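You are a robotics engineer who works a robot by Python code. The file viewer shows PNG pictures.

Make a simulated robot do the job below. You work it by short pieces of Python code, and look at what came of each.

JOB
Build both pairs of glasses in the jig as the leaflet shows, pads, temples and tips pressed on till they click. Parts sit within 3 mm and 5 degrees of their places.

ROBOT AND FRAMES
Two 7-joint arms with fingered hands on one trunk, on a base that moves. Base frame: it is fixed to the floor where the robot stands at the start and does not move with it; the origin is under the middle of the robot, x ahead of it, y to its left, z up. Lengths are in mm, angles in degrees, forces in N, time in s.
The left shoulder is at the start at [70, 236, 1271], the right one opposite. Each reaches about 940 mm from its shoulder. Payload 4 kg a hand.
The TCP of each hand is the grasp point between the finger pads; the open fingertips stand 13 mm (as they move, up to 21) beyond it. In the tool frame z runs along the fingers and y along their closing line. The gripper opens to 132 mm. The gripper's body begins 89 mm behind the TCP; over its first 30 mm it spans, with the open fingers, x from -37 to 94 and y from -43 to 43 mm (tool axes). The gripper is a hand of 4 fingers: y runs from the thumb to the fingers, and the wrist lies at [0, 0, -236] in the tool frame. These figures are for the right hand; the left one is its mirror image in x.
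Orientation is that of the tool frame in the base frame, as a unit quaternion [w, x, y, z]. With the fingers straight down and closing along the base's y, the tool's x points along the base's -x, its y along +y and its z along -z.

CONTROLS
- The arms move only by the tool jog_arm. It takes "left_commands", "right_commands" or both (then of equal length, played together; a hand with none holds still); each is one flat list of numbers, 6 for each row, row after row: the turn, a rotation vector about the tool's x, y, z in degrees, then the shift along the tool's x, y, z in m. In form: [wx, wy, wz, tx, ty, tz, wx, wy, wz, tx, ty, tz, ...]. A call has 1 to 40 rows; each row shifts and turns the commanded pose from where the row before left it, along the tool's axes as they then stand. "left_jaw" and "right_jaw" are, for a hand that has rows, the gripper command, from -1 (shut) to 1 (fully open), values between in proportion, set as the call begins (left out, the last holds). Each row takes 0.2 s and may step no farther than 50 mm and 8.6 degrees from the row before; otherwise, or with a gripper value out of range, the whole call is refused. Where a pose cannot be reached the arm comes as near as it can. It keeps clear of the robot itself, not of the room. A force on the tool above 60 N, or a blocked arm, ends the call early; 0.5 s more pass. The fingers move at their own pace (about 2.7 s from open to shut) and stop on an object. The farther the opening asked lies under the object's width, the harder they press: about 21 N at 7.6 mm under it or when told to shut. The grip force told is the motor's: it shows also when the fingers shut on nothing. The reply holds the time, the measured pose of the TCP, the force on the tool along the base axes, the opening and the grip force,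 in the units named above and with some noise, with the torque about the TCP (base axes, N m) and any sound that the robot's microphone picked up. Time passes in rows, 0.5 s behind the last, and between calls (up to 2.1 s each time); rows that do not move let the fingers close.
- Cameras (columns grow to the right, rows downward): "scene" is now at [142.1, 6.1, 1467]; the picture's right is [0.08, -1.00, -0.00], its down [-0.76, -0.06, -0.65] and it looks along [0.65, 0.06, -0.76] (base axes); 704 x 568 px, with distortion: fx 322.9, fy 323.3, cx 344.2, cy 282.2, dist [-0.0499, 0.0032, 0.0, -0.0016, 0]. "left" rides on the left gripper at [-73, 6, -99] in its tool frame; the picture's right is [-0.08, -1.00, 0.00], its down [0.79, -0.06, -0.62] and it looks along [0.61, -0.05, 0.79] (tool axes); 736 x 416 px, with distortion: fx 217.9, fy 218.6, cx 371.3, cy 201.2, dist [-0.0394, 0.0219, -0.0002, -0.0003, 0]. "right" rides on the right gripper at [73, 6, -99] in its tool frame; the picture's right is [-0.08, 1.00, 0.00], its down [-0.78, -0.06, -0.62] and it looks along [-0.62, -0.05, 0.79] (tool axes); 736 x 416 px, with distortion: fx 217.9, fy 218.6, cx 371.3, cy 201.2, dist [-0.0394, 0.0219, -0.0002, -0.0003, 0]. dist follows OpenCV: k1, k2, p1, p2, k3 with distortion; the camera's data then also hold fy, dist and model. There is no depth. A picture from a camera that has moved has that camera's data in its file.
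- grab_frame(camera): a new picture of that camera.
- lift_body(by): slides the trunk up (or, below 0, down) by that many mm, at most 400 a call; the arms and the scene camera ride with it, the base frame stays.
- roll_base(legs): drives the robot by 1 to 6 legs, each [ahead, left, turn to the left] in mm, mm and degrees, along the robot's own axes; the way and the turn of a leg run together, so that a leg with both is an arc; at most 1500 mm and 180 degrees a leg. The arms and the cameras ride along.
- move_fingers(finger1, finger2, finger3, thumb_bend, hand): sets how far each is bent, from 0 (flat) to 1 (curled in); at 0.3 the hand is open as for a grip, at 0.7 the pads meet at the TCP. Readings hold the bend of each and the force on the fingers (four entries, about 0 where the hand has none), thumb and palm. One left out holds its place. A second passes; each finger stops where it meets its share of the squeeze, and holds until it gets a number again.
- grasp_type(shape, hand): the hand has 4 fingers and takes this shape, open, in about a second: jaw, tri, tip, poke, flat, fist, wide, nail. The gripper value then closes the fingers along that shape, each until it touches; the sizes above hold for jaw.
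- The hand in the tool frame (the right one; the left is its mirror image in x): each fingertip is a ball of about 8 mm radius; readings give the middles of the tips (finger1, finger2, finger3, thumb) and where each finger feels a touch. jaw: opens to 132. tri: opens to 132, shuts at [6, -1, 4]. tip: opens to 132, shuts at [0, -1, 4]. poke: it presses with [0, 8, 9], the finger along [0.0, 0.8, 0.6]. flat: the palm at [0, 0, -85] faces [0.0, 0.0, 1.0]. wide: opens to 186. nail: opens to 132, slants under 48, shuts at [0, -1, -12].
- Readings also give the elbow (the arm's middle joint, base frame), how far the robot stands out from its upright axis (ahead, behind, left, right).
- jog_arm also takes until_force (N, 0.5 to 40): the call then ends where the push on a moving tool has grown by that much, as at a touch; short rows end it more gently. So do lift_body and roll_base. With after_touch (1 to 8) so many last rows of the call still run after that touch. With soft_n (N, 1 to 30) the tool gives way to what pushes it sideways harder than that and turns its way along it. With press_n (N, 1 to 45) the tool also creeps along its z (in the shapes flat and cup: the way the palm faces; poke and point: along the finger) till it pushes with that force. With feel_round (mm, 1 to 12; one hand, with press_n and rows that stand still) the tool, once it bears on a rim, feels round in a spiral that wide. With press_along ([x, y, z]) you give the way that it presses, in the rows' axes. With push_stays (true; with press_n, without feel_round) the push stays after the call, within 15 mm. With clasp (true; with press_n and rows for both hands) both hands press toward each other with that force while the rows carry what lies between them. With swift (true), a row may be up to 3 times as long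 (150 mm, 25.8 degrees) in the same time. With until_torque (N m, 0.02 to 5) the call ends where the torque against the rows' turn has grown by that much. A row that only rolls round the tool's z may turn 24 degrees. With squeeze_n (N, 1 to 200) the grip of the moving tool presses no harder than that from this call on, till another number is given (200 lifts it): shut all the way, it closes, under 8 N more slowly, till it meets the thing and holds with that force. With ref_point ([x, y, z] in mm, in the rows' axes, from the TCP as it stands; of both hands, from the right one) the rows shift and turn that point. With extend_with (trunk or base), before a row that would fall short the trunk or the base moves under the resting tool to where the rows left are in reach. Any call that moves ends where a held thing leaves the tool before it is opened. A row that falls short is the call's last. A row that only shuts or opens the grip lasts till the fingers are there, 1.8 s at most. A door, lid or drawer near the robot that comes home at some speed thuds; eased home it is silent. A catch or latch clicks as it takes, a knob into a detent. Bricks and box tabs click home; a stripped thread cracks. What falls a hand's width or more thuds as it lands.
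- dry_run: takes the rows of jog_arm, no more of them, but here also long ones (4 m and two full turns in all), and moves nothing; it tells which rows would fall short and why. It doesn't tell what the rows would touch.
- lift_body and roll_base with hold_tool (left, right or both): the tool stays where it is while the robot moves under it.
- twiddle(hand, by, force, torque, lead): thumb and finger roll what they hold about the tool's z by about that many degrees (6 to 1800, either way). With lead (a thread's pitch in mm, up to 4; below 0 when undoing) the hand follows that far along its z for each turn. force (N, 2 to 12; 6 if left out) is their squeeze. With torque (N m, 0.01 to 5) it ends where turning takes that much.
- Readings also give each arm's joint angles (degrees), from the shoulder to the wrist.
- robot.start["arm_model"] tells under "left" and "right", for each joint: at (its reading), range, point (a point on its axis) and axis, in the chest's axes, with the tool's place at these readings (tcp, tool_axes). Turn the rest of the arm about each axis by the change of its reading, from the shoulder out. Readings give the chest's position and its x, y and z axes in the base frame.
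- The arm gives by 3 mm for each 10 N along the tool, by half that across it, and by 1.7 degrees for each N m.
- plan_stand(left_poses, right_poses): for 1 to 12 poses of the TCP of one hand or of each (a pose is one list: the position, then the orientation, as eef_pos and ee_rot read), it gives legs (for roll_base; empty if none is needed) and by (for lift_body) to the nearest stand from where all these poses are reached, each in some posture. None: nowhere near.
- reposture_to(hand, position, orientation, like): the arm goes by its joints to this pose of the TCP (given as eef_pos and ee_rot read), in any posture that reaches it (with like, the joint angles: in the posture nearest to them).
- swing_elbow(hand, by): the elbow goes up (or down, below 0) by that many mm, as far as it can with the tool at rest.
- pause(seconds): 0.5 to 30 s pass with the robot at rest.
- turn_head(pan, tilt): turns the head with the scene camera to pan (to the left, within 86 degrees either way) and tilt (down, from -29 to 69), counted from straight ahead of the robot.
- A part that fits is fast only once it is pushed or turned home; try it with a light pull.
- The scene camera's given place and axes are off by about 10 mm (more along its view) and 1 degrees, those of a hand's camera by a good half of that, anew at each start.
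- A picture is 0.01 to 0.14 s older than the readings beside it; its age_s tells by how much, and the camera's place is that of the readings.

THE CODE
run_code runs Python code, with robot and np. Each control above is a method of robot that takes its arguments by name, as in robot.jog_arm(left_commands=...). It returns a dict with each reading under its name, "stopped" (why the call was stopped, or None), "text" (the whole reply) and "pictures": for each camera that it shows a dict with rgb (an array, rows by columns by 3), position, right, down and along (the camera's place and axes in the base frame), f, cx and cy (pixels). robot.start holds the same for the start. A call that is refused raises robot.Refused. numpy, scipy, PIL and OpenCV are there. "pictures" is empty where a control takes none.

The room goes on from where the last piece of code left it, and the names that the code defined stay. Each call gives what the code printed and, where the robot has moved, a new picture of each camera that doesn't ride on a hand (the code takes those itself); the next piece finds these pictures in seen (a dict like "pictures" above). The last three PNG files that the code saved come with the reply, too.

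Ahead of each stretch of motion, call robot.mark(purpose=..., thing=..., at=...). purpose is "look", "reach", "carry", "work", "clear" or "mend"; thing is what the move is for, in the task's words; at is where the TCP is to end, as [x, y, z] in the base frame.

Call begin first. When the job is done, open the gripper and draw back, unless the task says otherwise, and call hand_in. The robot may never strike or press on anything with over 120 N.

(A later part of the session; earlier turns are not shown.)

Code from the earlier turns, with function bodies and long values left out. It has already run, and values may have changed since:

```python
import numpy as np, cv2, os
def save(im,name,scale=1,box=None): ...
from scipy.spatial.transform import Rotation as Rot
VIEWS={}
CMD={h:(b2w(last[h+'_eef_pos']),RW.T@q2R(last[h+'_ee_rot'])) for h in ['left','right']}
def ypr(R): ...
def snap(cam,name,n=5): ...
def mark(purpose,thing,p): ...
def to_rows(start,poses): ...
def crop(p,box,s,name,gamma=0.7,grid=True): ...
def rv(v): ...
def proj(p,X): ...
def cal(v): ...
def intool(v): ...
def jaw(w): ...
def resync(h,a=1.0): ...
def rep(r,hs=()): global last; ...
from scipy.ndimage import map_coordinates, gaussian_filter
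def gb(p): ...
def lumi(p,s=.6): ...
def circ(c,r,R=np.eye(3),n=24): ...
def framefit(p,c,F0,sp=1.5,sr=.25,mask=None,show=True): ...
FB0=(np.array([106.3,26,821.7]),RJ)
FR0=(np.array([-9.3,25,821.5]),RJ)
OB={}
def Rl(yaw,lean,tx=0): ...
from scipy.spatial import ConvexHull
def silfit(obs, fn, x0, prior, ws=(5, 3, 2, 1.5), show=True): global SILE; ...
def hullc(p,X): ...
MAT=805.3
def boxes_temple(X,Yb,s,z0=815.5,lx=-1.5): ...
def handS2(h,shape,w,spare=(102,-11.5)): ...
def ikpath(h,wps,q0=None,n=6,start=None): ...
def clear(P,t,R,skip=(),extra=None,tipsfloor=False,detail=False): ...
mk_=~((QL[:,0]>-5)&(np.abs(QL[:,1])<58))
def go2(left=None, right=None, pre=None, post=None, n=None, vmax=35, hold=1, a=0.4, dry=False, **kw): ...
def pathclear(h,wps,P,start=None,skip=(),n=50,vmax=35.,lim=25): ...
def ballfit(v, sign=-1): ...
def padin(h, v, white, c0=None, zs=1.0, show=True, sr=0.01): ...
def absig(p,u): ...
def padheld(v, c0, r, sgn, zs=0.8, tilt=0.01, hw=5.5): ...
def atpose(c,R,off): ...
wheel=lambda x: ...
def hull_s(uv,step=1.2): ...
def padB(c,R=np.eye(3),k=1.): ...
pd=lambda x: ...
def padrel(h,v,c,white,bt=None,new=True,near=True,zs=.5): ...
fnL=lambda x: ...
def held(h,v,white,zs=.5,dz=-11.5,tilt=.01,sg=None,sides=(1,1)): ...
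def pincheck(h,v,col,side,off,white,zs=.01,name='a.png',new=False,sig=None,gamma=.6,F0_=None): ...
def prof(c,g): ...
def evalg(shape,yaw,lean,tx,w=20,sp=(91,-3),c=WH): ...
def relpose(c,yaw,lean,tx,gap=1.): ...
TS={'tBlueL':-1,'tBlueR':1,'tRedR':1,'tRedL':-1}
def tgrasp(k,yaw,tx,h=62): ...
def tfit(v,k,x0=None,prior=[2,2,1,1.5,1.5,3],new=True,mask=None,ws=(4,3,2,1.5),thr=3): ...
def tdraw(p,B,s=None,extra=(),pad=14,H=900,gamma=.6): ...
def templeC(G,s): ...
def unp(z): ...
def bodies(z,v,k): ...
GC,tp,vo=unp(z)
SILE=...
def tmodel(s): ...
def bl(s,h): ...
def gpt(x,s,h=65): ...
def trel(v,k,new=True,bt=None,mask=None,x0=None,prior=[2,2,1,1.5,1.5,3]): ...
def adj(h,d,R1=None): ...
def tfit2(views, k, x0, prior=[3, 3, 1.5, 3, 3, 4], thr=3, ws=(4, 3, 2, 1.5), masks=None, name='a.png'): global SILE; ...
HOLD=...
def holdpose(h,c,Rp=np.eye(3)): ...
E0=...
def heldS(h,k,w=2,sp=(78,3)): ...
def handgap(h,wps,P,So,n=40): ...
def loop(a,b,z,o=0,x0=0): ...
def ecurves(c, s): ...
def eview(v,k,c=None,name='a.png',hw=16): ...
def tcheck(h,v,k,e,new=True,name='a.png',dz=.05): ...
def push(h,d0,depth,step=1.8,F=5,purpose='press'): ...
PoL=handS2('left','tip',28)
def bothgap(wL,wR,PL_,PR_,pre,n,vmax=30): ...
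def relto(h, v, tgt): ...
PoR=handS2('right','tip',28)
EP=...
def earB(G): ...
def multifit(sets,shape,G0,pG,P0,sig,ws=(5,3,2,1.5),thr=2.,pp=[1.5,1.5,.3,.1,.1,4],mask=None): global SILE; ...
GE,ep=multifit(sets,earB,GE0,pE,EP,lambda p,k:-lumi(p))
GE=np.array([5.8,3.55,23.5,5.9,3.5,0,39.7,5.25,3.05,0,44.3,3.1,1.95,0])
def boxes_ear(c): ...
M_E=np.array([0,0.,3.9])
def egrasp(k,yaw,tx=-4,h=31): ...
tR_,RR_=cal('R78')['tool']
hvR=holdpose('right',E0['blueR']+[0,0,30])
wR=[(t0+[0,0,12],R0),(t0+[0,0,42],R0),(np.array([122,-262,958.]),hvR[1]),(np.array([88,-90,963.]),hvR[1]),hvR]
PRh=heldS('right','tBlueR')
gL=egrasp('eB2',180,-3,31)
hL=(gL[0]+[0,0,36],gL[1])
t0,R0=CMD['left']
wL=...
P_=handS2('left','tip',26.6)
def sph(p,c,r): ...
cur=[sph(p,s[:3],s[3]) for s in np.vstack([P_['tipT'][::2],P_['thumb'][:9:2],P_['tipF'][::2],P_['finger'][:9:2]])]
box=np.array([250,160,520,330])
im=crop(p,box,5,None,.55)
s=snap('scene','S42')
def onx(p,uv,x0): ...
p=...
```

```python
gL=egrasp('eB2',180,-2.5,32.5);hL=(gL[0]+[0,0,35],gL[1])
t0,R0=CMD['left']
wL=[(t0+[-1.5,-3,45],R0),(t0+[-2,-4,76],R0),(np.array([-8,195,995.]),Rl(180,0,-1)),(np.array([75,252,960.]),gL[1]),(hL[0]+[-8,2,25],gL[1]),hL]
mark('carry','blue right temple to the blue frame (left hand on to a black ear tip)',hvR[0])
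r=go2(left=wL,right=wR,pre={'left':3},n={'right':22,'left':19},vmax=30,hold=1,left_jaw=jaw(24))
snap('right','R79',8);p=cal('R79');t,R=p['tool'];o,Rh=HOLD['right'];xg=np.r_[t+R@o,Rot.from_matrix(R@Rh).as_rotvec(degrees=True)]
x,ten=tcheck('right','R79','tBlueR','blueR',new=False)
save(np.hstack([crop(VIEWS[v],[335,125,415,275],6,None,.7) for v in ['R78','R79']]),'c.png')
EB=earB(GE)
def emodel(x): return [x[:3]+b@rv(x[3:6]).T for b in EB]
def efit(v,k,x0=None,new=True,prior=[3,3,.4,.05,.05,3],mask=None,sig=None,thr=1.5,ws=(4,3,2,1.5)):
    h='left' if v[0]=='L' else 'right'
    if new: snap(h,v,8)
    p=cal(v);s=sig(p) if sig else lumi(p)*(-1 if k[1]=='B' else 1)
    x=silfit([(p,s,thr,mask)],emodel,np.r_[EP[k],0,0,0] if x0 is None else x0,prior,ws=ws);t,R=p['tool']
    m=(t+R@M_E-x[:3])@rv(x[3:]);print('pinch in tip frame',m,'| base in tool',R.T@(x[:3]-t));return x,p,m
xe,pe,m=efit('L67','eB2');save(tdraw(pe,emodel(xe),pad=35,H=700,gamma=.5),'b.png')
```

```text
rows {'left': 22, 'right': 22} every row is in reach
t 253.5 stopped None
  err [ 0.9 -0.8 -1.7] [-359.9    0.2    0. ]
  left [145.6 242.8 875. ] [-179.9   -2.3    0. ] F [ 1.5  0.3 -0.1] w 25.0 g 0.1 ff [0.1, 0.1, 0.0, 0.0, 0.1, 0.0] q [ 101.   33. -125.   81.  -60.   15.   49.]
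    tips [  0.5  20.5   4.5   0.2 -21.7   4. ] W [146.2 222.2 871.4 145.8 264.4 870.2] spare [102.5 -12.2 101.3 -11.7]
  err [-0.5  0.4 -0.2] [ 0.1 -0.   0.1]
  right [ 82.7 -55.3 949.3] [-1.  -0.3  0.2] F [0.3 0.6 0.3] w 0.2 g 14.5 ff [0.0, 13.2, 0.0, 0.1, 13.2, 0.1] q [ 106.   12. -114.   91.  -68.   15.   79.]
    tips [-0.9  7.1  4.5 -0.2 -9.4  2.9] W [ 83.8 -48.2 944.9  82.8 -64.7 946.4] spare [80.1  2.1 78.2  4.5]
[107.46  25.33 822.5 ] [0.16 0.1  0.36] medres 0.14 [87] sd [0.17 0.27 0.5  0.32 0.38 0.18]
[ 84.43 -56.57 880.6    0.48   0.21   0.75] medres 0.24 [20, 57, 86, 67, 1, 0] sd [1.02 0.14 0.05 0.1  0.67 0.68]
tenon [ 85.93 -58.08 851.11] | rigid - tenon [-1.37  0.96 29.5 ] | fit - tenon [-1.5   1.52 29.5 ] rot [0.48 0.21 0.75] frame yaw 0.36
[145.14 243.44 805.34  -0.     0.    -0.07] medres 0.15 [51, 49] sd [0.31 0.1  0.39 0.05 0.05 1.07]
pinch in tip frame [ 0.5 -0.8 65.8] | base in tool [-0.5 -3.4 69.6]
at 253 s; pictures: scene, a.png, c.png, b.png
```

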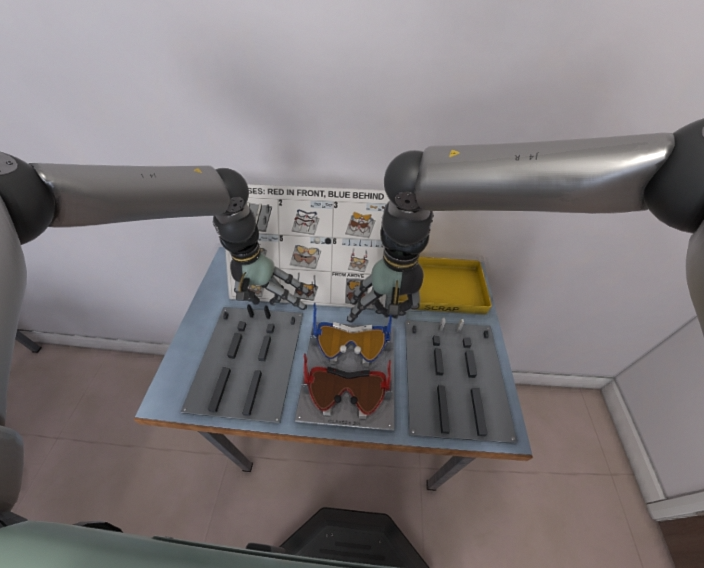

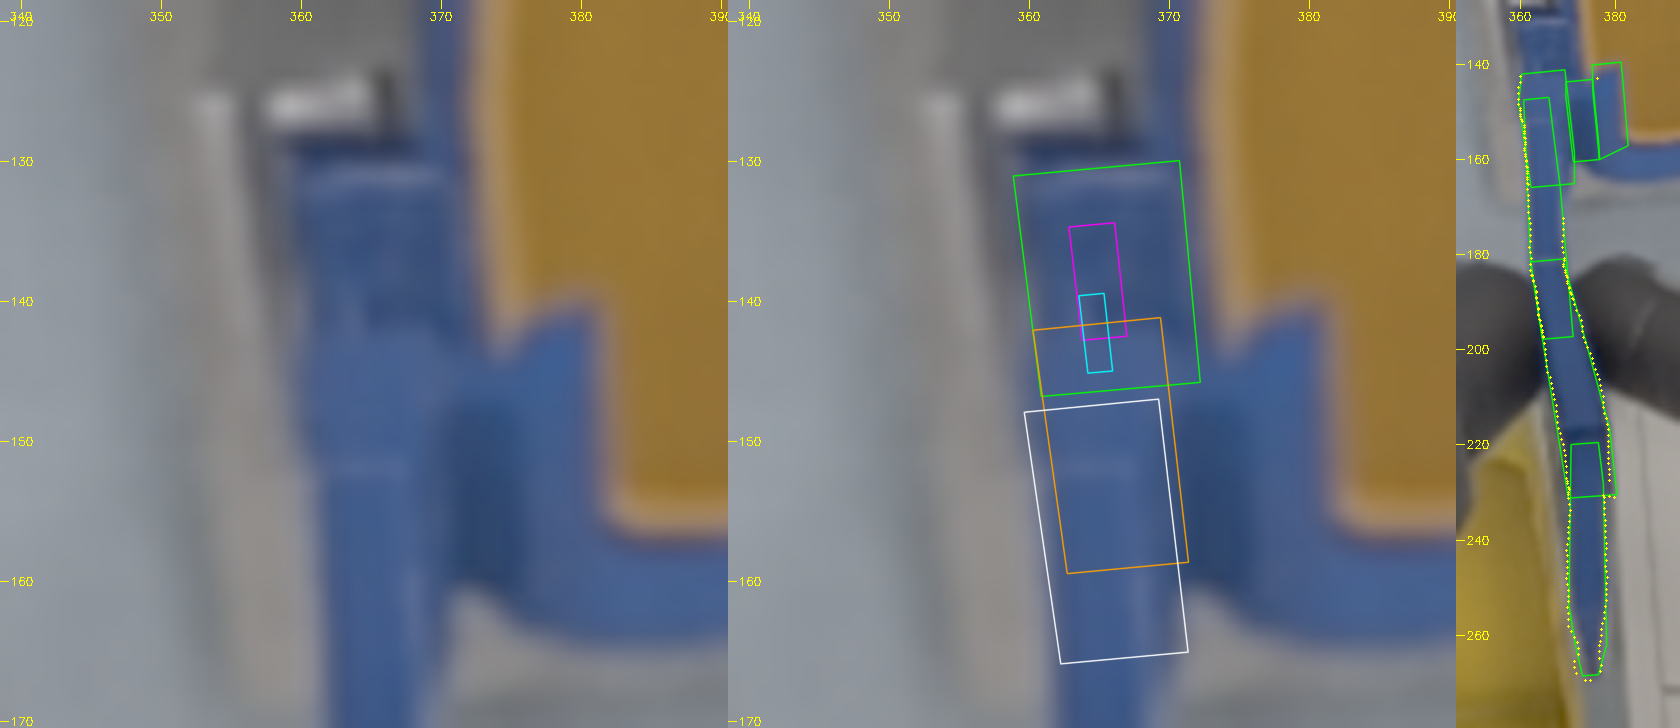

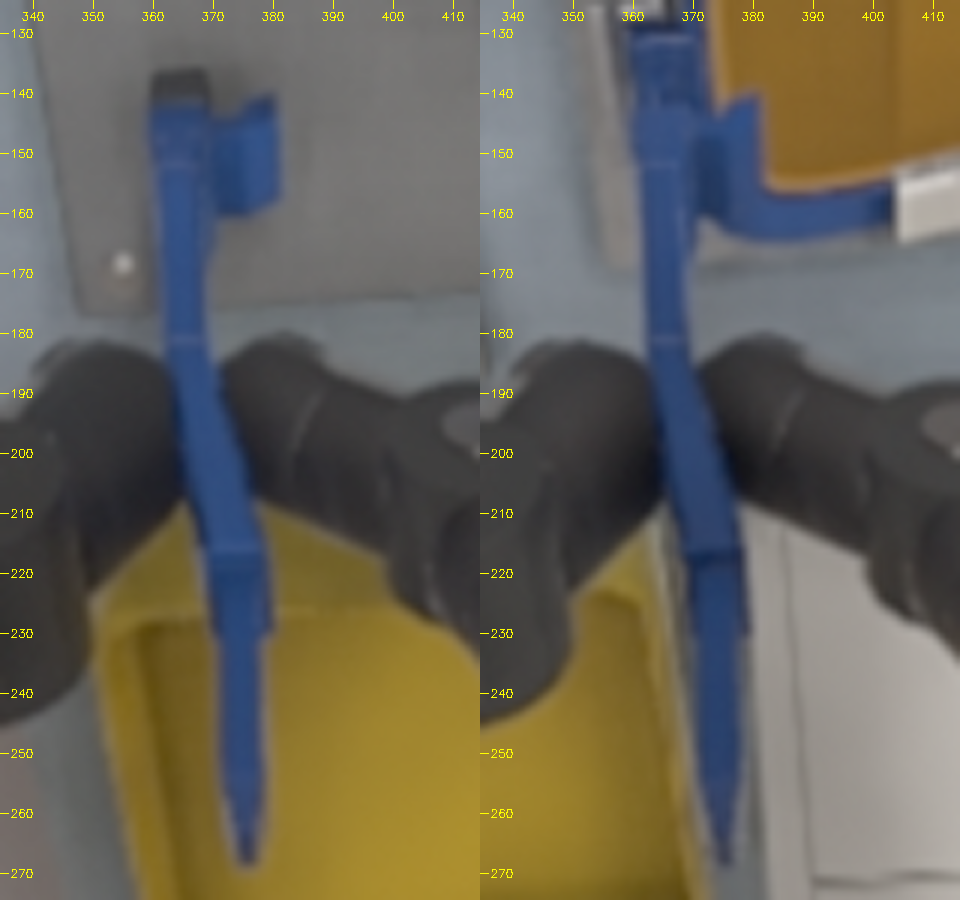

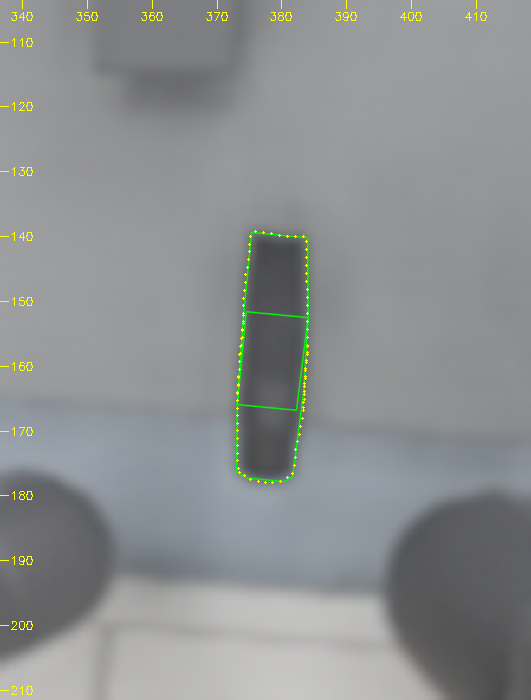

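```python
HOLD['right']=(np.array([-2.1,-1.85,68.7]),HOLD['right'][1])
t0,R0=CMD['right'];t1,R1=CMD['left']
tr=(t0+[1.2,-1.2,-17.8],R0);tl=(t1+[-.3,.4,-33],R1)
mark('carry','blue right temple down to its tenon (left hand round the black ear tip)',tr[0])
r=go2(right=[(t0+[1.2,-1.2,-7],R0),tr],left=[(t1+[-.3,.4,-8],R1),tl],n={'right':6,'left':8},hold=1,a=0,left_jaw=jaw(17))
x,ten=tcheck('right','R80','tBlueR','blueR')
xe,pe,m=efit('L68','eB2');print(ballfit('L68').ravel());save(tdraw(pe,emodel(xe),pad=90,H=800,gamma=.5),'b.png')
```

```text
rows {'left': 8, 'right': 6} every row is in reach
t 255.3 stopped None
  err [-0.4 -0.1 -0.1] [ 0.   0.  -0.1]
  left [144.3 243.7 842.9] [-179.9   -2.4   -0.1] F [-0.4 -0.4  0.4] w 17.0 g 0.1 ff [0.0, 0.0, 0.0, 0.0, 0.0, 0.0] q [  96.   33. -123.   78.  -59.   12.   47.]
    tips [  0.2  16.2   5.1   0.5 -17.8   2.6] W [144.6 227.3 838.5 144.8 261.3 839.6] spare [101.6 -11.9 102.3 -11.6]
  err [-0.2 -0.4 -0.1] [0.1 0.  0. ]
  right [ 84.  -57.2 931.5] [-1.  -0.3  0.2] F [-0.  -0.2 -0.2] w 0.2 g 14.4 ff [0.0, 13.1, 0.2, 0.0, 13.1, 0.1] q [ 104.   12. -115.   90.  -68.   14.   78.]
    tips [-0.9  7.1  4.5 -0.2 -9.4  2.9] W [ 85.  -50.1 927.1  84.1 -66.5 928.6] spare [80.1  2.1 78.2  4.5]
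[107.12  25.75 822.19] [0.17 0.16 0.37] medres 0.19 [90] sd [0.16 0.25 0.45 0.3  0.37 0.17]
[ 85.64 -58.5  862.83   0.45   0.21   0.45] medres 0.24 [20, 57, 86, 67, 0, 0] sd [1.   0.14 0.05 0.1  0.63 0.69]
tenon [ 85.64 -57.67 850.81] | rigid - tenon [ 0.23 -1.02 12.02] | fit - tenon [ 0.   -0.83 12.02] rot [0.45 0.21 0.45] frame yaw 0.37
[144.46 243.81 805.35  -0.01  -0.    -0.57] medres 0.19 [59, 60] sd [0.32 0.08 0.38 0.05 0.05 0.84]
pinch in tip frame [-0.1 -0.3 33.7] | base in tool [ 0.2 -1.7 37.5]
[ -0.1  16.6   5.1  -0.7 -16.9   2.6]
at 255 s; pictures: scene, a.png, b.png
```

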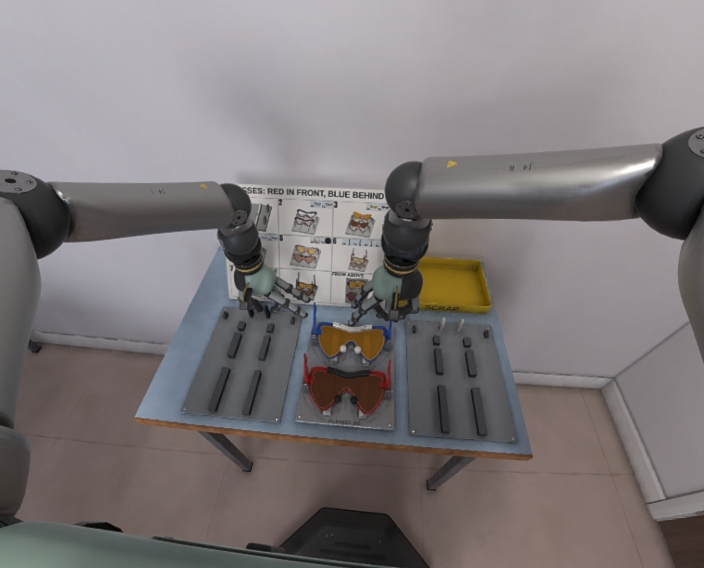

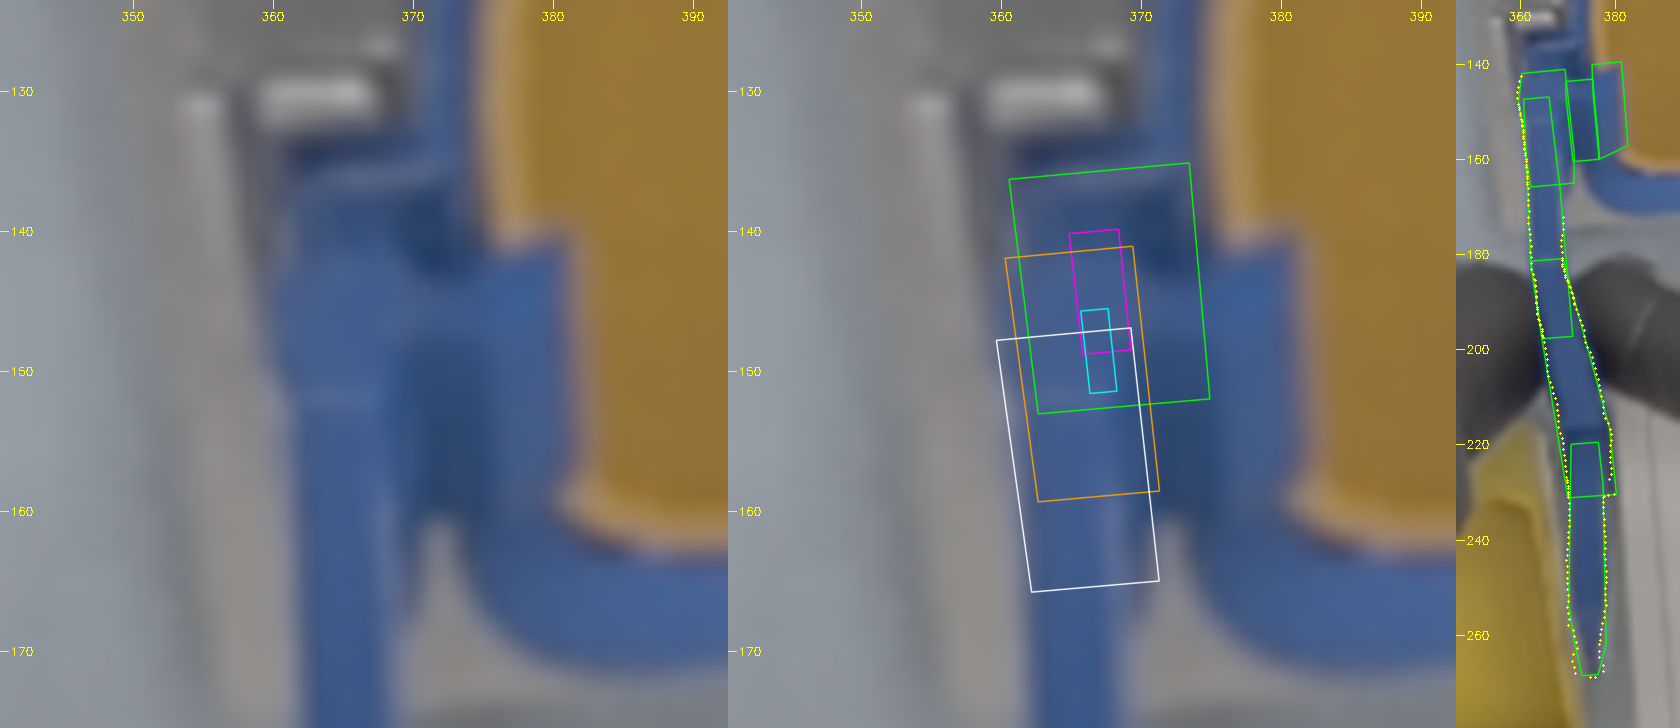

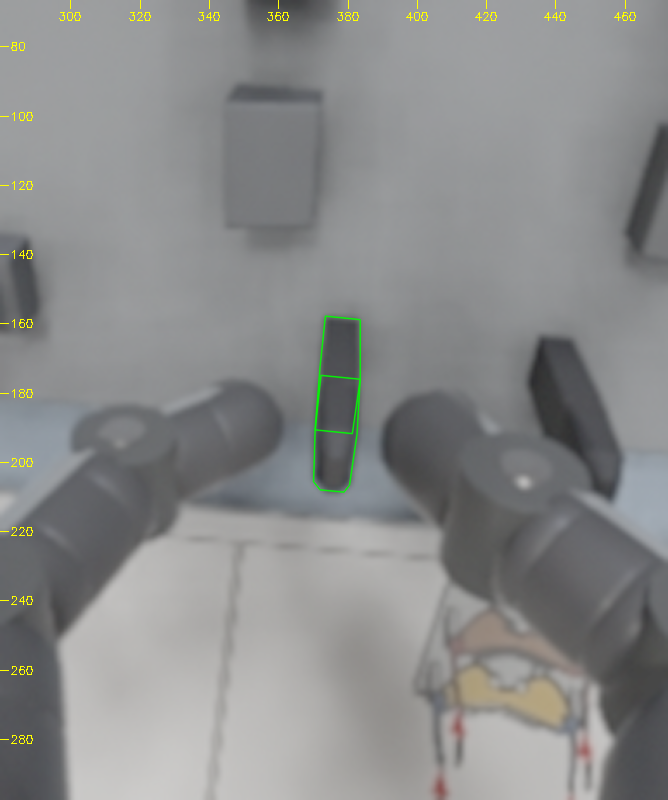

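```python
t0,R0=CMD['right'];n=10;poses=[(t0+[-.1,.45,-17*k/n],R0) for k in range(1,n+1)]
mark('work','press the blue right temple onto its tenon',poses[-3][0])
r=robot.jog_arm(right_commands=to_rows(CMD['right'],poses).ravel().tolist(),left_commands=[0]*6*n,left_jaw=-1,squeeze_n=12,until_force=6)
rep(r,('left','right'));resync('right')
for h in ['left','right']: print(r[h+'_finger forces'],r[h+'_fingertips'],r.get(h+'_touch'))
x,ten=tcheck('right','R81','tBlueR','blueR')
xe,pe,m=efit('L69','eB2',prior=[3,3,.3,4,.5,3],mask=lambda q,Nn,X:(X[:,2]<MAT+21)|(X[:,2]>MAT+40));save(tdraw(pe,emodel(xe),pad=30,H=800,gamma=.5),'b.png')
```

```text
t 258.0 stopped stopped in row 10 (right hand): the force on the tool changed by as much as was asked; the commanded pose now lies on the row's line, as far along as the tool got
  left [144.1 243.3 842.9] [-180.    -2.4   -0.1] F [ 0.1 -0.3  0.7] w 4.8 g 11.8
  right [ 85.2 -56.1 918.2] [-1.  -0.3  0.2] F [0.7 0.2 2.5] w 0.4 g 12.0
  >> heard: snap
[0.0, 10.2, 0.0, 0.0, 9.8, 0.0] [[-22.4, 82.0, 2.5], [0.6, 7.5, 4.7], [23.3, 84.5, 0.8], [0.4, -11.6, 3.1]] [None, [0.4, 2.7, 5.0], None, [0.2, -4.2, 2.6]]
[0.0, 12.5, 0.0, 0.1, 12.6, 0.0] [[23.2, 78.1, 3.9], [-0.9, 7.1, 4.5], [-22.6, 78.2, 4.5], [-0.2, -9.4, 2.9]] [None, [0.4, 1.2, 4.2], None, [0.0, -1.6, 3.3]]
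[107.82  25.7  822.12] [0.2  0.16 0.49] medres 0.21 [89] sd [0.16 0.24 0.42 0.28 0.36 0.16]
[ 86.96 -57.52 849.5    0.18  -0.17   1.44] medres 0.29 [18, 55, 85, 64, 1, 0] sd [1.14 0.14 0.05 0.11 0.78 0.63]
tenon [ 86.52 -57.79 850.69] | rigid - tenon [ 0.44  0.17 -1.19] | fit - tenon [ 0.44  0.27 -1.19] rot [ 0.18 -0.17  1.44] frame yaw 0.49
[144.62 244.03 805.33   0.05   0.15  -0.73] medres 0.1 [46, 11] sd [0.31 0.15 0.29 0.53 0.41 1.23]
pinch in tip frame [-0.6 -0.9 33.7] | base in tool [ 0.6 -2.3 37.5]
at 258 s; pictures: scene, a.png, b.png
```

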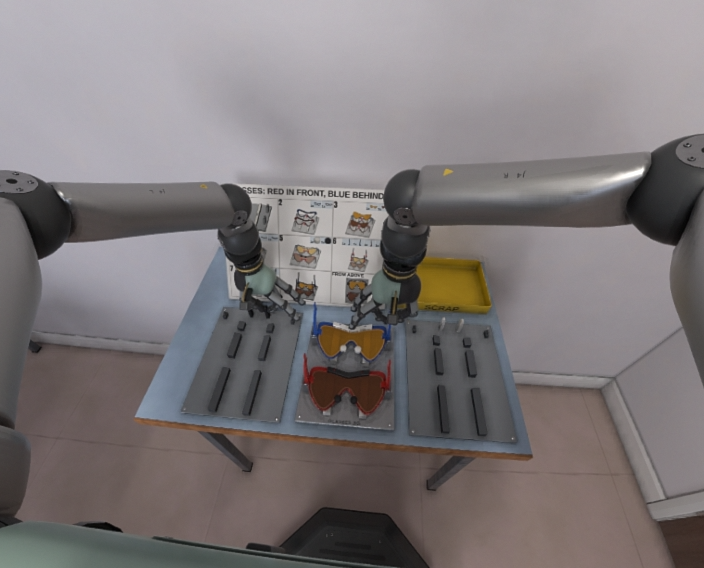

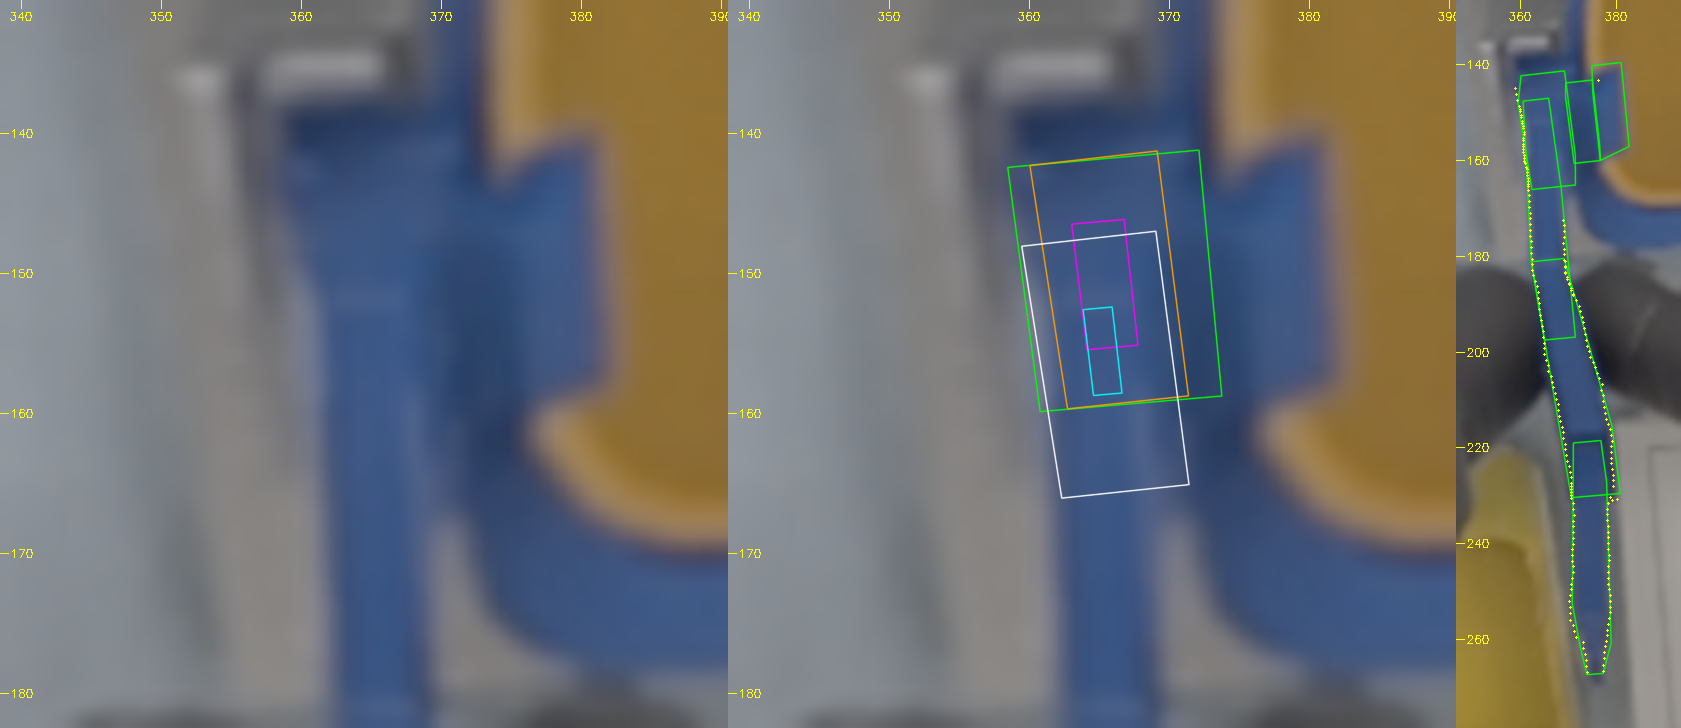

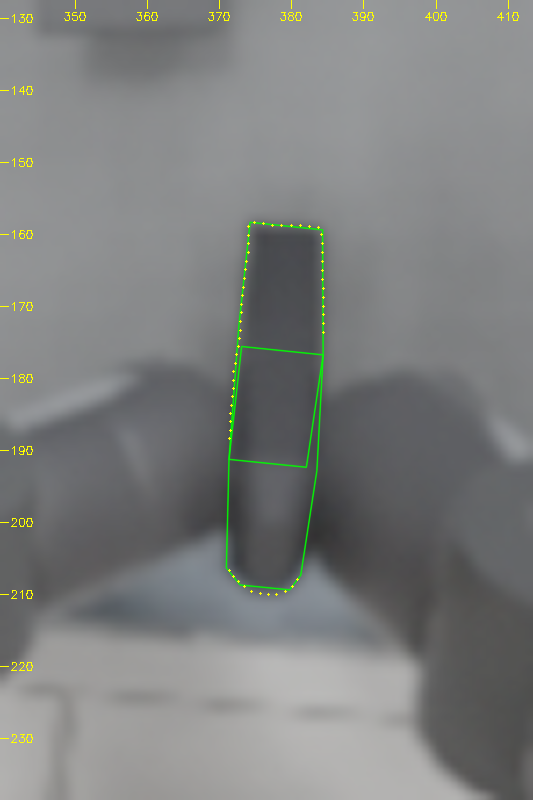

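```python
MB={'tRedR':np.r_[-31.6,-58.5,850.6,0,0,.6],'tRedL':np.r_[-32.9,108.4,850.6,0,0,.6],'tBlueL':np.r_[84.8,109.1,850.6,0,0,.4],'tBlueR':np.r_[86,-57.7,850.6,0,0,.4]}
def ttop(x,s,h=GC[17]): return x[:3]+rv(x[3:6])@[GC[28],s*(GC[26]+GC[27])/2,h]
OB['mBlueR']=boxes_temple(86,-57.3,1,z0=850.6,lx=-3);OB.pop('eB2',None)
tL_,RL_=cal('L69')['tool'];HOLD['left']=(np.array([.5,-2.3,37.5]),RL_.T@rv([0,0,-.5]))
def heldE(h):
    P=handS2(h,'tip',5,(79,4));o,Rh=HOLD[h];P['part']=np.array([np.r_[o+Rh@[0,0,z_],6] for z_ in range(5,42,6)]);return P
hvL=holdpose('left',ttop(MB['tRedR'],1)+[0,0,15],rv([0,0,.6]));print(hvL[0],ypr(hvL[1]))
resync('left',.5)
t0,R0=CMD['left']
wL=[(t0+[0,0,14],R0),(t0+[0,0,55],R0),(np.array([112,232,985.]),R0),(np.array([55,165,1030.]),hvL[1]),(np.array([-22,-15,1035.]),hvL[1]),hvL]
PLh=heldE('left');pathclear('left',wL,PLh,n=100,lim=45);ikpath('left',wL+[holdpose('left',ttop(MB['tRedR'],1,88))])
# white tips from the last views
for v,k in [('R77','eW2'),('R77','eW1'),('R70','eW1'),('R70','eW2'),('R79','eW1')]:
    try: xe,pe,m=efit(v,k,new=False,mask=lambda q,Nn,X:X[:,2]>MAT+15)
    except Exception as e: print(e)
gR=egrasp('eW1',0,-2.5,32.5);hR=(gR[0]+[0,0,35],gR[1])
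t0,R0=CMD['right']
wR=[(t0+[-1.5,3,45],R0),(t0+[-2,4,76],R0),(np.array([122,-135,990.]),gR[1]),(hR[0]+[-3,2,45],gR[1]),hR]
pathclear('right',wR,handS2('right','tip',24),n=100,lim=45);ikpath('right',wR+[gR])
bothgap(wL,wR,PLh,PoR,{'right':3},{'left':26,'right':15})
go2(left=wL,right=wR,pre={'right':3},n={'left':26,'right':15},vmax=30,dry=True)
```

```text
[ -35.   -53.1 1015.9] [-178.9   -2.4   -0.1]
left clear: {'mat': (0.9, 'part', 0), 'eB1': (10.2, 'thumb', 0), 'pegs': (13.4, 'spare', 0), 'trayR': (23.5, 'part', 0), 'mBlueL': (44.0, 'spare', 29), 'mRedR': (13.7, 'part', 99)}
[144. 244. 857.] [-180.    -2.4   -0. ] q [  91.   35. -112.   76.  -68.    8.   42.] err 0.0 margin 16
[144. 244. 898.] [-180.    -2.4   -0. ] q [  97.   35. -115.   79.  -70.   11.   44.] err 0.0 margin 14
[112. 232. 985.] [-180.    -2.4   -0. ] q [ 112.   38. -120.   92.  -72.   18.   53.] err 0.0 margin 12
[  55.  165. 1030.] [-178.9   -2.4   -0.1] q [ 120.   35. -119.  107.  -70.   21.   71.] err 0.0 margin 14
[ -22.  -15. 1035.] [-178.9   -2.4   -0.1] q [ 121.   12. -111.  112.  -64.   22.  101.] err 0.0 margin 20
[ -35.  -53. 1016.] [-178.9   -2.4   -0.1] q [ 118.    6. -110.  109.  -63.   20.  104.] err 0.0 margin 21
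[-35. -53. 976.] [-179.5   -2.4   -0.1] q [ 112.    6. -111.  109.  -63.   15.  103.] err 0.0 margin 21
[ 147.9  -236.06  805.31    0.      0.     -0.62] medres 0.15 [9, 31] sd [0.4  0.27 0.4  0.05 0.05 2.32]
pinch in tip frame [ -9.8 -62.8  76.3] | base in tool [-10.8  63.   80. ]
[ 147.58 -192.19  805.3     0.      0.      0.39] medres 0.12 [5, 31] sd [0.35 0.4  0.4  0.05 0.05 2.72]
pinch in tip frame [ -10.9 -106.5   76.3] | base in tool [-10.4 106.9  79.8]
[ 148.28 -192.39  805.33   -0.      0.      1.07] medres 0.17 [9, 37] sd [0.43 0.25 0.4  0.05 0.05 2.  ]
pinch in tip frame [-11.4  63.7  94.9] | base in tool [-13.5 -80.9  84.3]
[ 148.21 -236.44  805.33   -0.      0.     -0.47] medres 0.27 [11, 44] sd [0.34 0.35 0.4  0.05 0.05 2.56]
pinch in tip frame [-13.4 107.4  94.9] | base in tool [ -13.7 -124.1   75.5]
[ 147.93 -192.43  805.31   -0.      0.     -0.29] medres 0.12 [9, 25] sd [0.57 0.56 0.4  0.05 0.05 2.85]
pinch in tip frame [-65.9 136.8 140.1] | base in tool [ -68.1 -136.8  143. ]
right clear: {'mBlueR': (6.9, 'tipF', 0), 'eW1': (20.1, 'tipF', 99), 'eW2': (20.5, 'tipT', 99)}
[ 84. -53. 963.] [-1.  -0.3  0.2] q [ 108.   11. -116.   90.  -67.   18.   79.] err 0.0 margin 17
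[ 83. -52. 994.] [-1.  -0.3  0.2] q [ 113.   11. -117.   91.  -67.   22.   80.] err 0.0 margin 17
[ 122. -135.  990.] [-0.  -2.5  0. ] q [ 111.   21. -118.   88.  -68.   21.   66.] err 0.0 margin 16
[ 145. -190.  922.] [-0.  -2.5  0. ] q [ 101.   26. -115.   80.  -69.   14.   55.] err 0.0 margin 15
[ 148. -192.  877.] [-0.  -2.5  0. ] q [  94.   26. -113.   76.  -68.   10.   52.] err 0.0 margin 16
[ 148. -192.  842.] [-0.  -2.5  0. ] q [  89.   25. -111.   73.  -67.    7.   49.] err 0.0 margin 17
gaps [125, 119, 111, 107, 103, 100, 99, 99, 110, 127, 136, 139, 147, 157, 163, 167, 172, 167, 154, 139, 124, 110, 99, 88, 80, 76]
rows {'left': 26, 'right': 18} every row is in reach
at 258 s; pictures: scene
```

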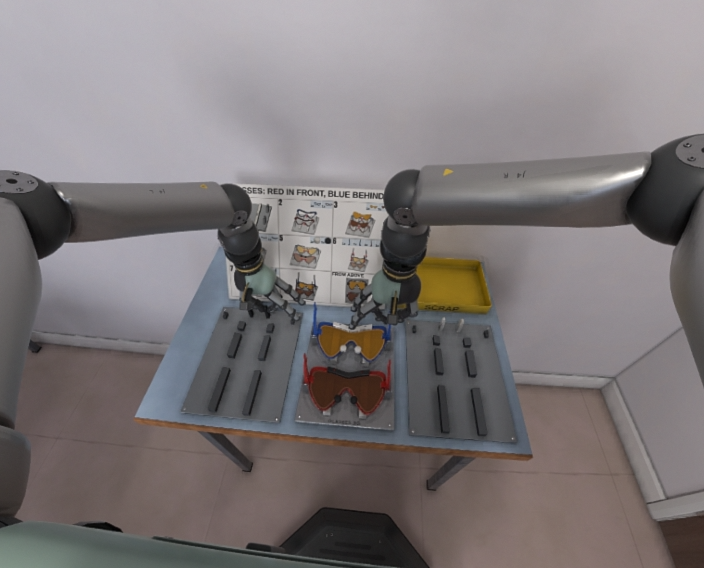

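```python
EP['eW1']=np.r_[147.9,-192.3,MAT];EP['eW2']=np.r_[148.,-236.2,MAT]
for k in ['eW1','eW2']: OB[k]=boxes_ear(EP[k])
gR=egrasp('eW1',0,-2.5,32.5);hR=(gR[0]+[0,0,35],gR[1])
wR=[(t0+[-1.5,3,45],R0),(t0+[-2,4,76],R0),(np.array([122,-135,990.]),gR[1]),(hR[0]+[-3,2,45],gR[1]),hR]
mark('carry','black ear tip to the red right temple (right hand on to a white ear tip)',hvL[0])
r=go2(left=wL,right=wR,pre={'right':3},n={'left':26,'right':16},vmax=30,hold=1,right_jaw=jaw(24))
snap('left','L70',8);p=cal('L70')
save(np.hstack([crop(VIEWS[v],[345,95,415,225],7,None,.55) for v in ['L69','L70']]),'a.png')
xe,pe,m=efit('R82','eW1',mask=lambda q,Nn,X:X[:,2]>MAT+12);save(tdraw(pe,emodel(xe),pad=35,H=700,gamma=.7),'b.png')
crop(p,[0,0,736,416],1.6,'c.png',.7,False)
```

```text
rows {'left': 26, 'right': 19} every row is in reach
t 264.5 stopped None
  err [-0.7 -1.5 -1.5] [-0.   0.1  0.2]
  left [ -35.7  -54.6 1014.4] [-178.9   -2.2    0.1] F [-0.1  0.3  0. ] w 4.6 g 11.9 ff [0.1, 10.0, 0.0, 0.0, 10.0, 0.0] q [ 115.    7. -106.  110.  -67.   18.  104.]
    tips [  0.2   8.8   4.9  -0.4 -10.9   2.5] W [ -35.3  -63.6 1009.8  -36.3  -43.8 1011.5] spare [78.5  3.9 78.   4.3]
  err [-1.1 -0.6  0. ] [-0.2 -0.1 -0.3]
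  right [ 146.8 -193.1  876.7] [-0.2 -2.6 -0.3] F [0.2 0.3 0.5] w 24.1 g 0.1 ff [0.1, 0.0, 0.0, 0.0, 0.0, 0.0] q [ 100.   24. -124.   81.  -60.   14.   58.]
    tips [ -0.1  19.7   5.1  -0.1 -22.2   3.3] W [ 147.  -173.2  872.5  146.9 -215.1  872.4] spare [102.6 -12.7  99.5  -8. ]
[ 147.68 -191.71  805.31   -0.     -0.      1.1 ] medres 0.21 [23, 43] sd [0.43 0.12 0.4  0.05 0.05 1.31]
pinch in tip frame [-0.8 -1.2 67.5] | base in tool [-0.4 -1.9 71.4]
at 265 s; pictures: scene, a.png, b.png, c.png
```

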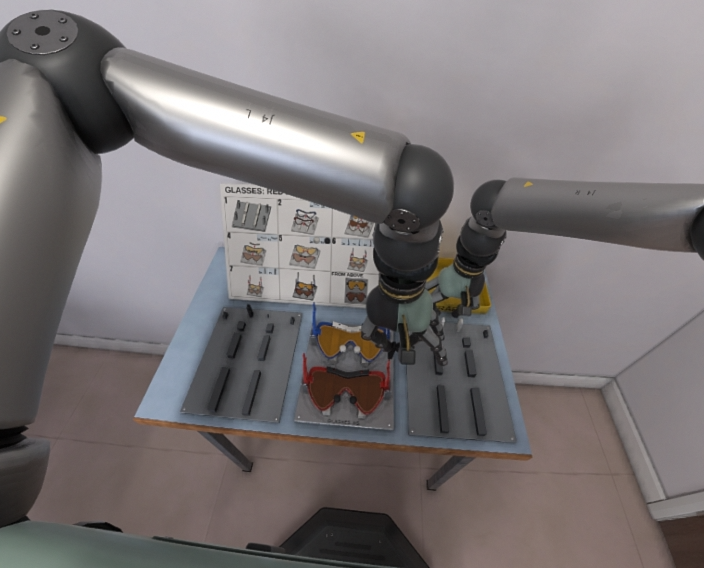

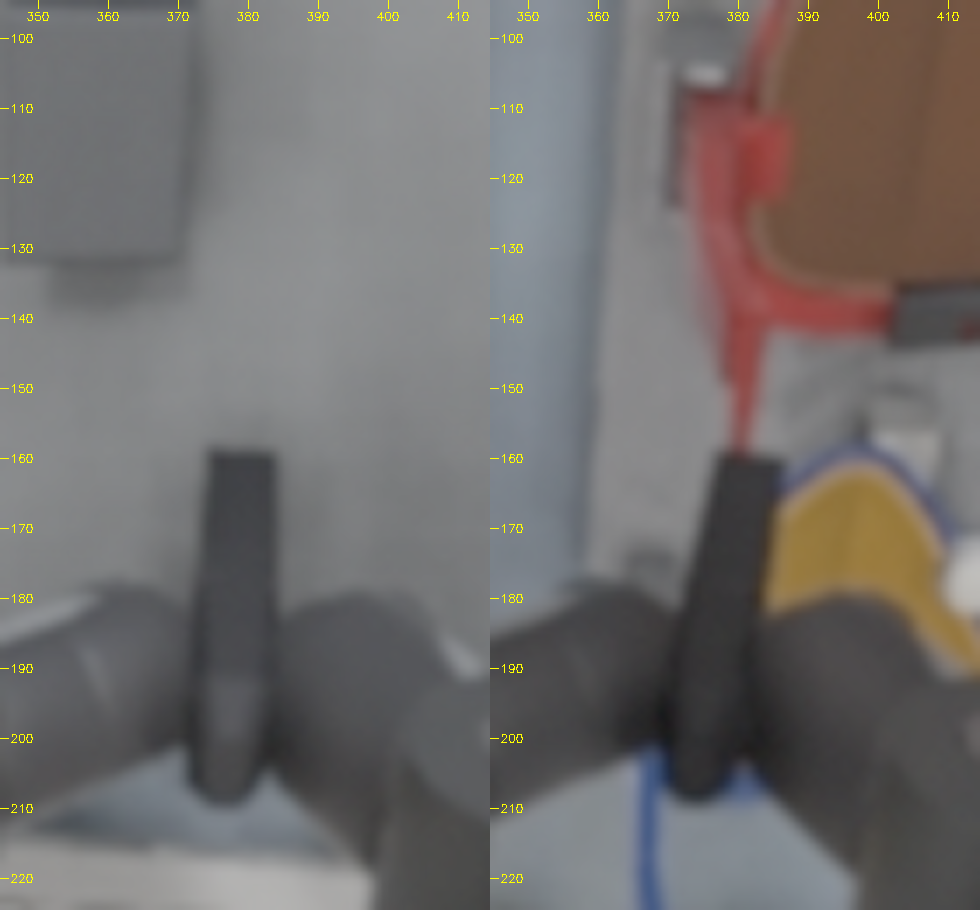

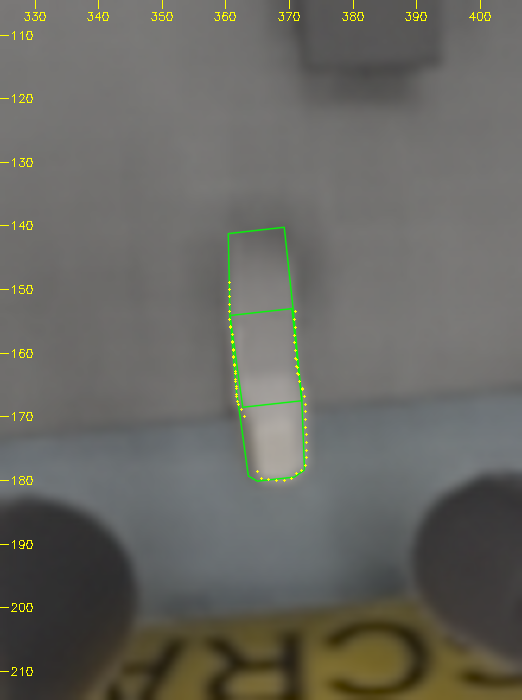

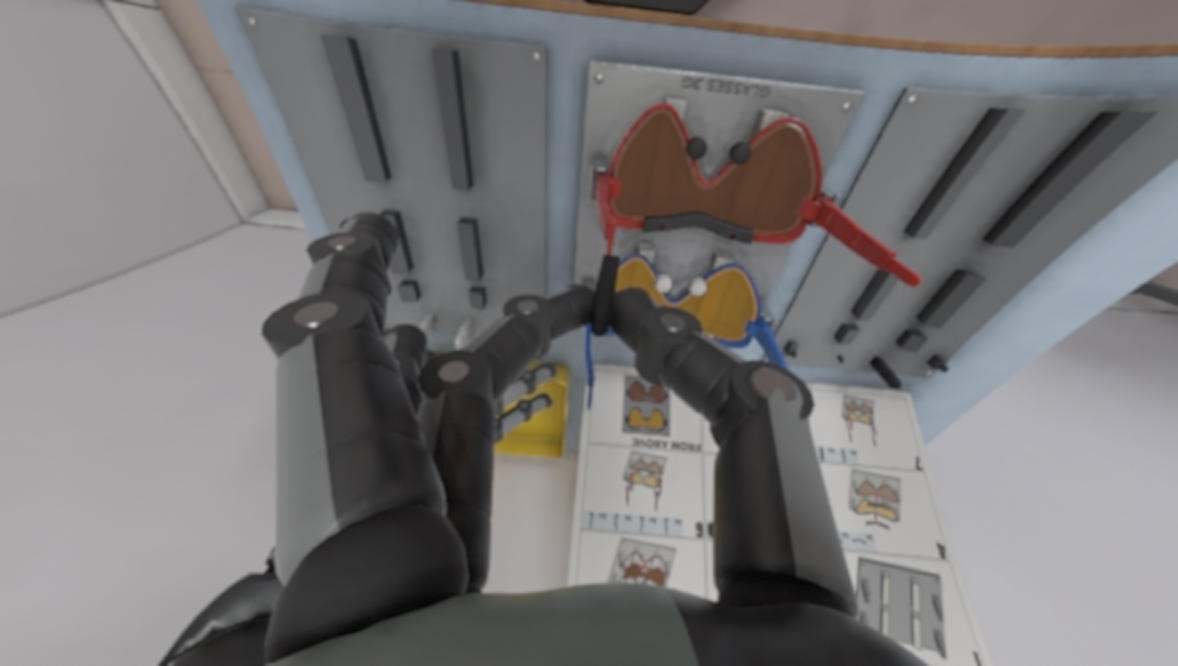

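```python
def sigE(p,k):
    im=p['rgb'].astype(float)
    return -gaussian_filter(im.max(2),.6) if k[1]=='B' else gaussian_filter(im.min(2),.6)
def echeck(h,v,k,tk,new=True,name='a.png',upd=True,prior=[1.5,3,.15,6,1.5,3],sig=None,tprior=[1.5,1.5,.3,.25,.25,1.],mask=None):
    if new: snap(h,v,10)
    p=cal(v);t,R=p['tool'];o,Rh=HOLD[h];s=TS[tk];col='red' if 'Red' in tk else 'blue'
    xg=np.r_[t+R@o,Rot.from_matrix(R@Rh).as_rotvec(degrees=True)];zb=xg[2]
    # turn about the pinch point, not the base
    piv=rv(xg[3:]).T@(t+R@M_E-xg[:3]);fn=lambda y:[y[:3]+(b-piv)@rv(y[3:6]).T for b in EB]
    y0=np.r_[xg[:3]+rv(xg[3:])@piv,xg[3:]];pr=[.5,1.5,.3,6,2,3] if prior is None else prior
    mk=mask or (lambda q,Nn,X:(X[:,2]<zb+19)|(X[:,2]>zb+41.5))
    y=silfit([(p,sig(p) if sig else sigE(p,k),1.5,mk)],fn,y0,pr,ws=(5,3,2,1.5));E1=list(SILE)
    xe=np.r_[y[:3]-rv(y[3:])@piv,y[3:]]
    if upd: HOLD[h]=(R.T@(xe[:3]-t),R.T@rv(xe[3:]))
    Fm=framefit(p,col,FR0 if col=='red' else FB0,mask=mk_,sr=.4);ten=Fm[0]+Fm[1]@[-22.1,-s*83.4,28.8]
    x0=np.r_[ten,Rot.from_matrix(Fm[1]).as_rotvec(degrees=True)*[0,0,1]]
    eq=ConvexHull(proj(p,np.vstack(emodel(xe)))).equations
    xt,_,ft=tfit(v,tk,x0=x0,new=False,prior=tprior,thr=2,mask=lambda q,Nn,X:((q@eq[:,:2].T+eq[:,2]).max(1)>2)&(X[:,2]>ten[2]+20));E2=list(SILE)
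    top=ttop(xt,s);top0=ttop(x0,s)
    with np.printoptions(precision=2): print('tip',xe,'in tool',R.T@(xe[:3]-t),'\ntop',top,'(by frame',top0,') | tip - top',xe[:3]-top,'by frame',xe[:3]-top0)
    u=np.round(proj(p,xe[:3])[0]).astype(int);box=np.array([u[0]-22,u[1]-38,u[0]+22,u[1]+52]);a=crop(p,box,10,None,.55);b=crop(p,box,10,None,.55)
    for X in emodel(xe)+ft(xt)[1:4]:
        uv=(proj(p,hullc(p,X))-box[:2]+.5)*10-.5;cv2.polylines(b,[np.round(uv*8).astype(np.int32)],False,(0,255,0),1,cv2.LINE_AA,3)
    for e in E1+E2:
        for q in e[6]: cv2.circle(b,tuple(int(a_) for a_ in (q-box[:2]+.5)*10),1,(255,255,0),-1)
    save(np.hstack([a,b]),name);return xe,top,xt
xe,top,xt=echeck('left','L70','eB2','tRedR',new=False,prior=[.5,1.5,.3,6,2,3])
```

```text
[ -35.62  -55.69 1010.53    3.85    0.44   -3.93] medres 0.23 [45, 9] sd [0.31 0.38 0.28 0.78 0.66 1.38]
[-11.7   25.01 822.14] [0.08 0.06 0.51] medres 0.21 [95] sd [0.21 0.34 0.72 0.35 0.39 0.21]
[-35.54 -58.3  850.8    0.04  -0.09   0.55] medres 0.38 [0, 12, 22, 21, 0, 0] sd [0.65 0.38 0.3  0.21 0.24 0.93]
tip [-35.29 -52.55 977.     3.85   0.44  -3.93] in tool [ 0.43 -3.51 37.28] 
top [-38.71 -52.26 963.51] (by frame [-36.02 -52.5  963.55] ) | tip - top [ 3.43 -0.29 13.48] by frame [ 0.74 -0.05 13.44]
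at 265 s; pictures: a.png
```

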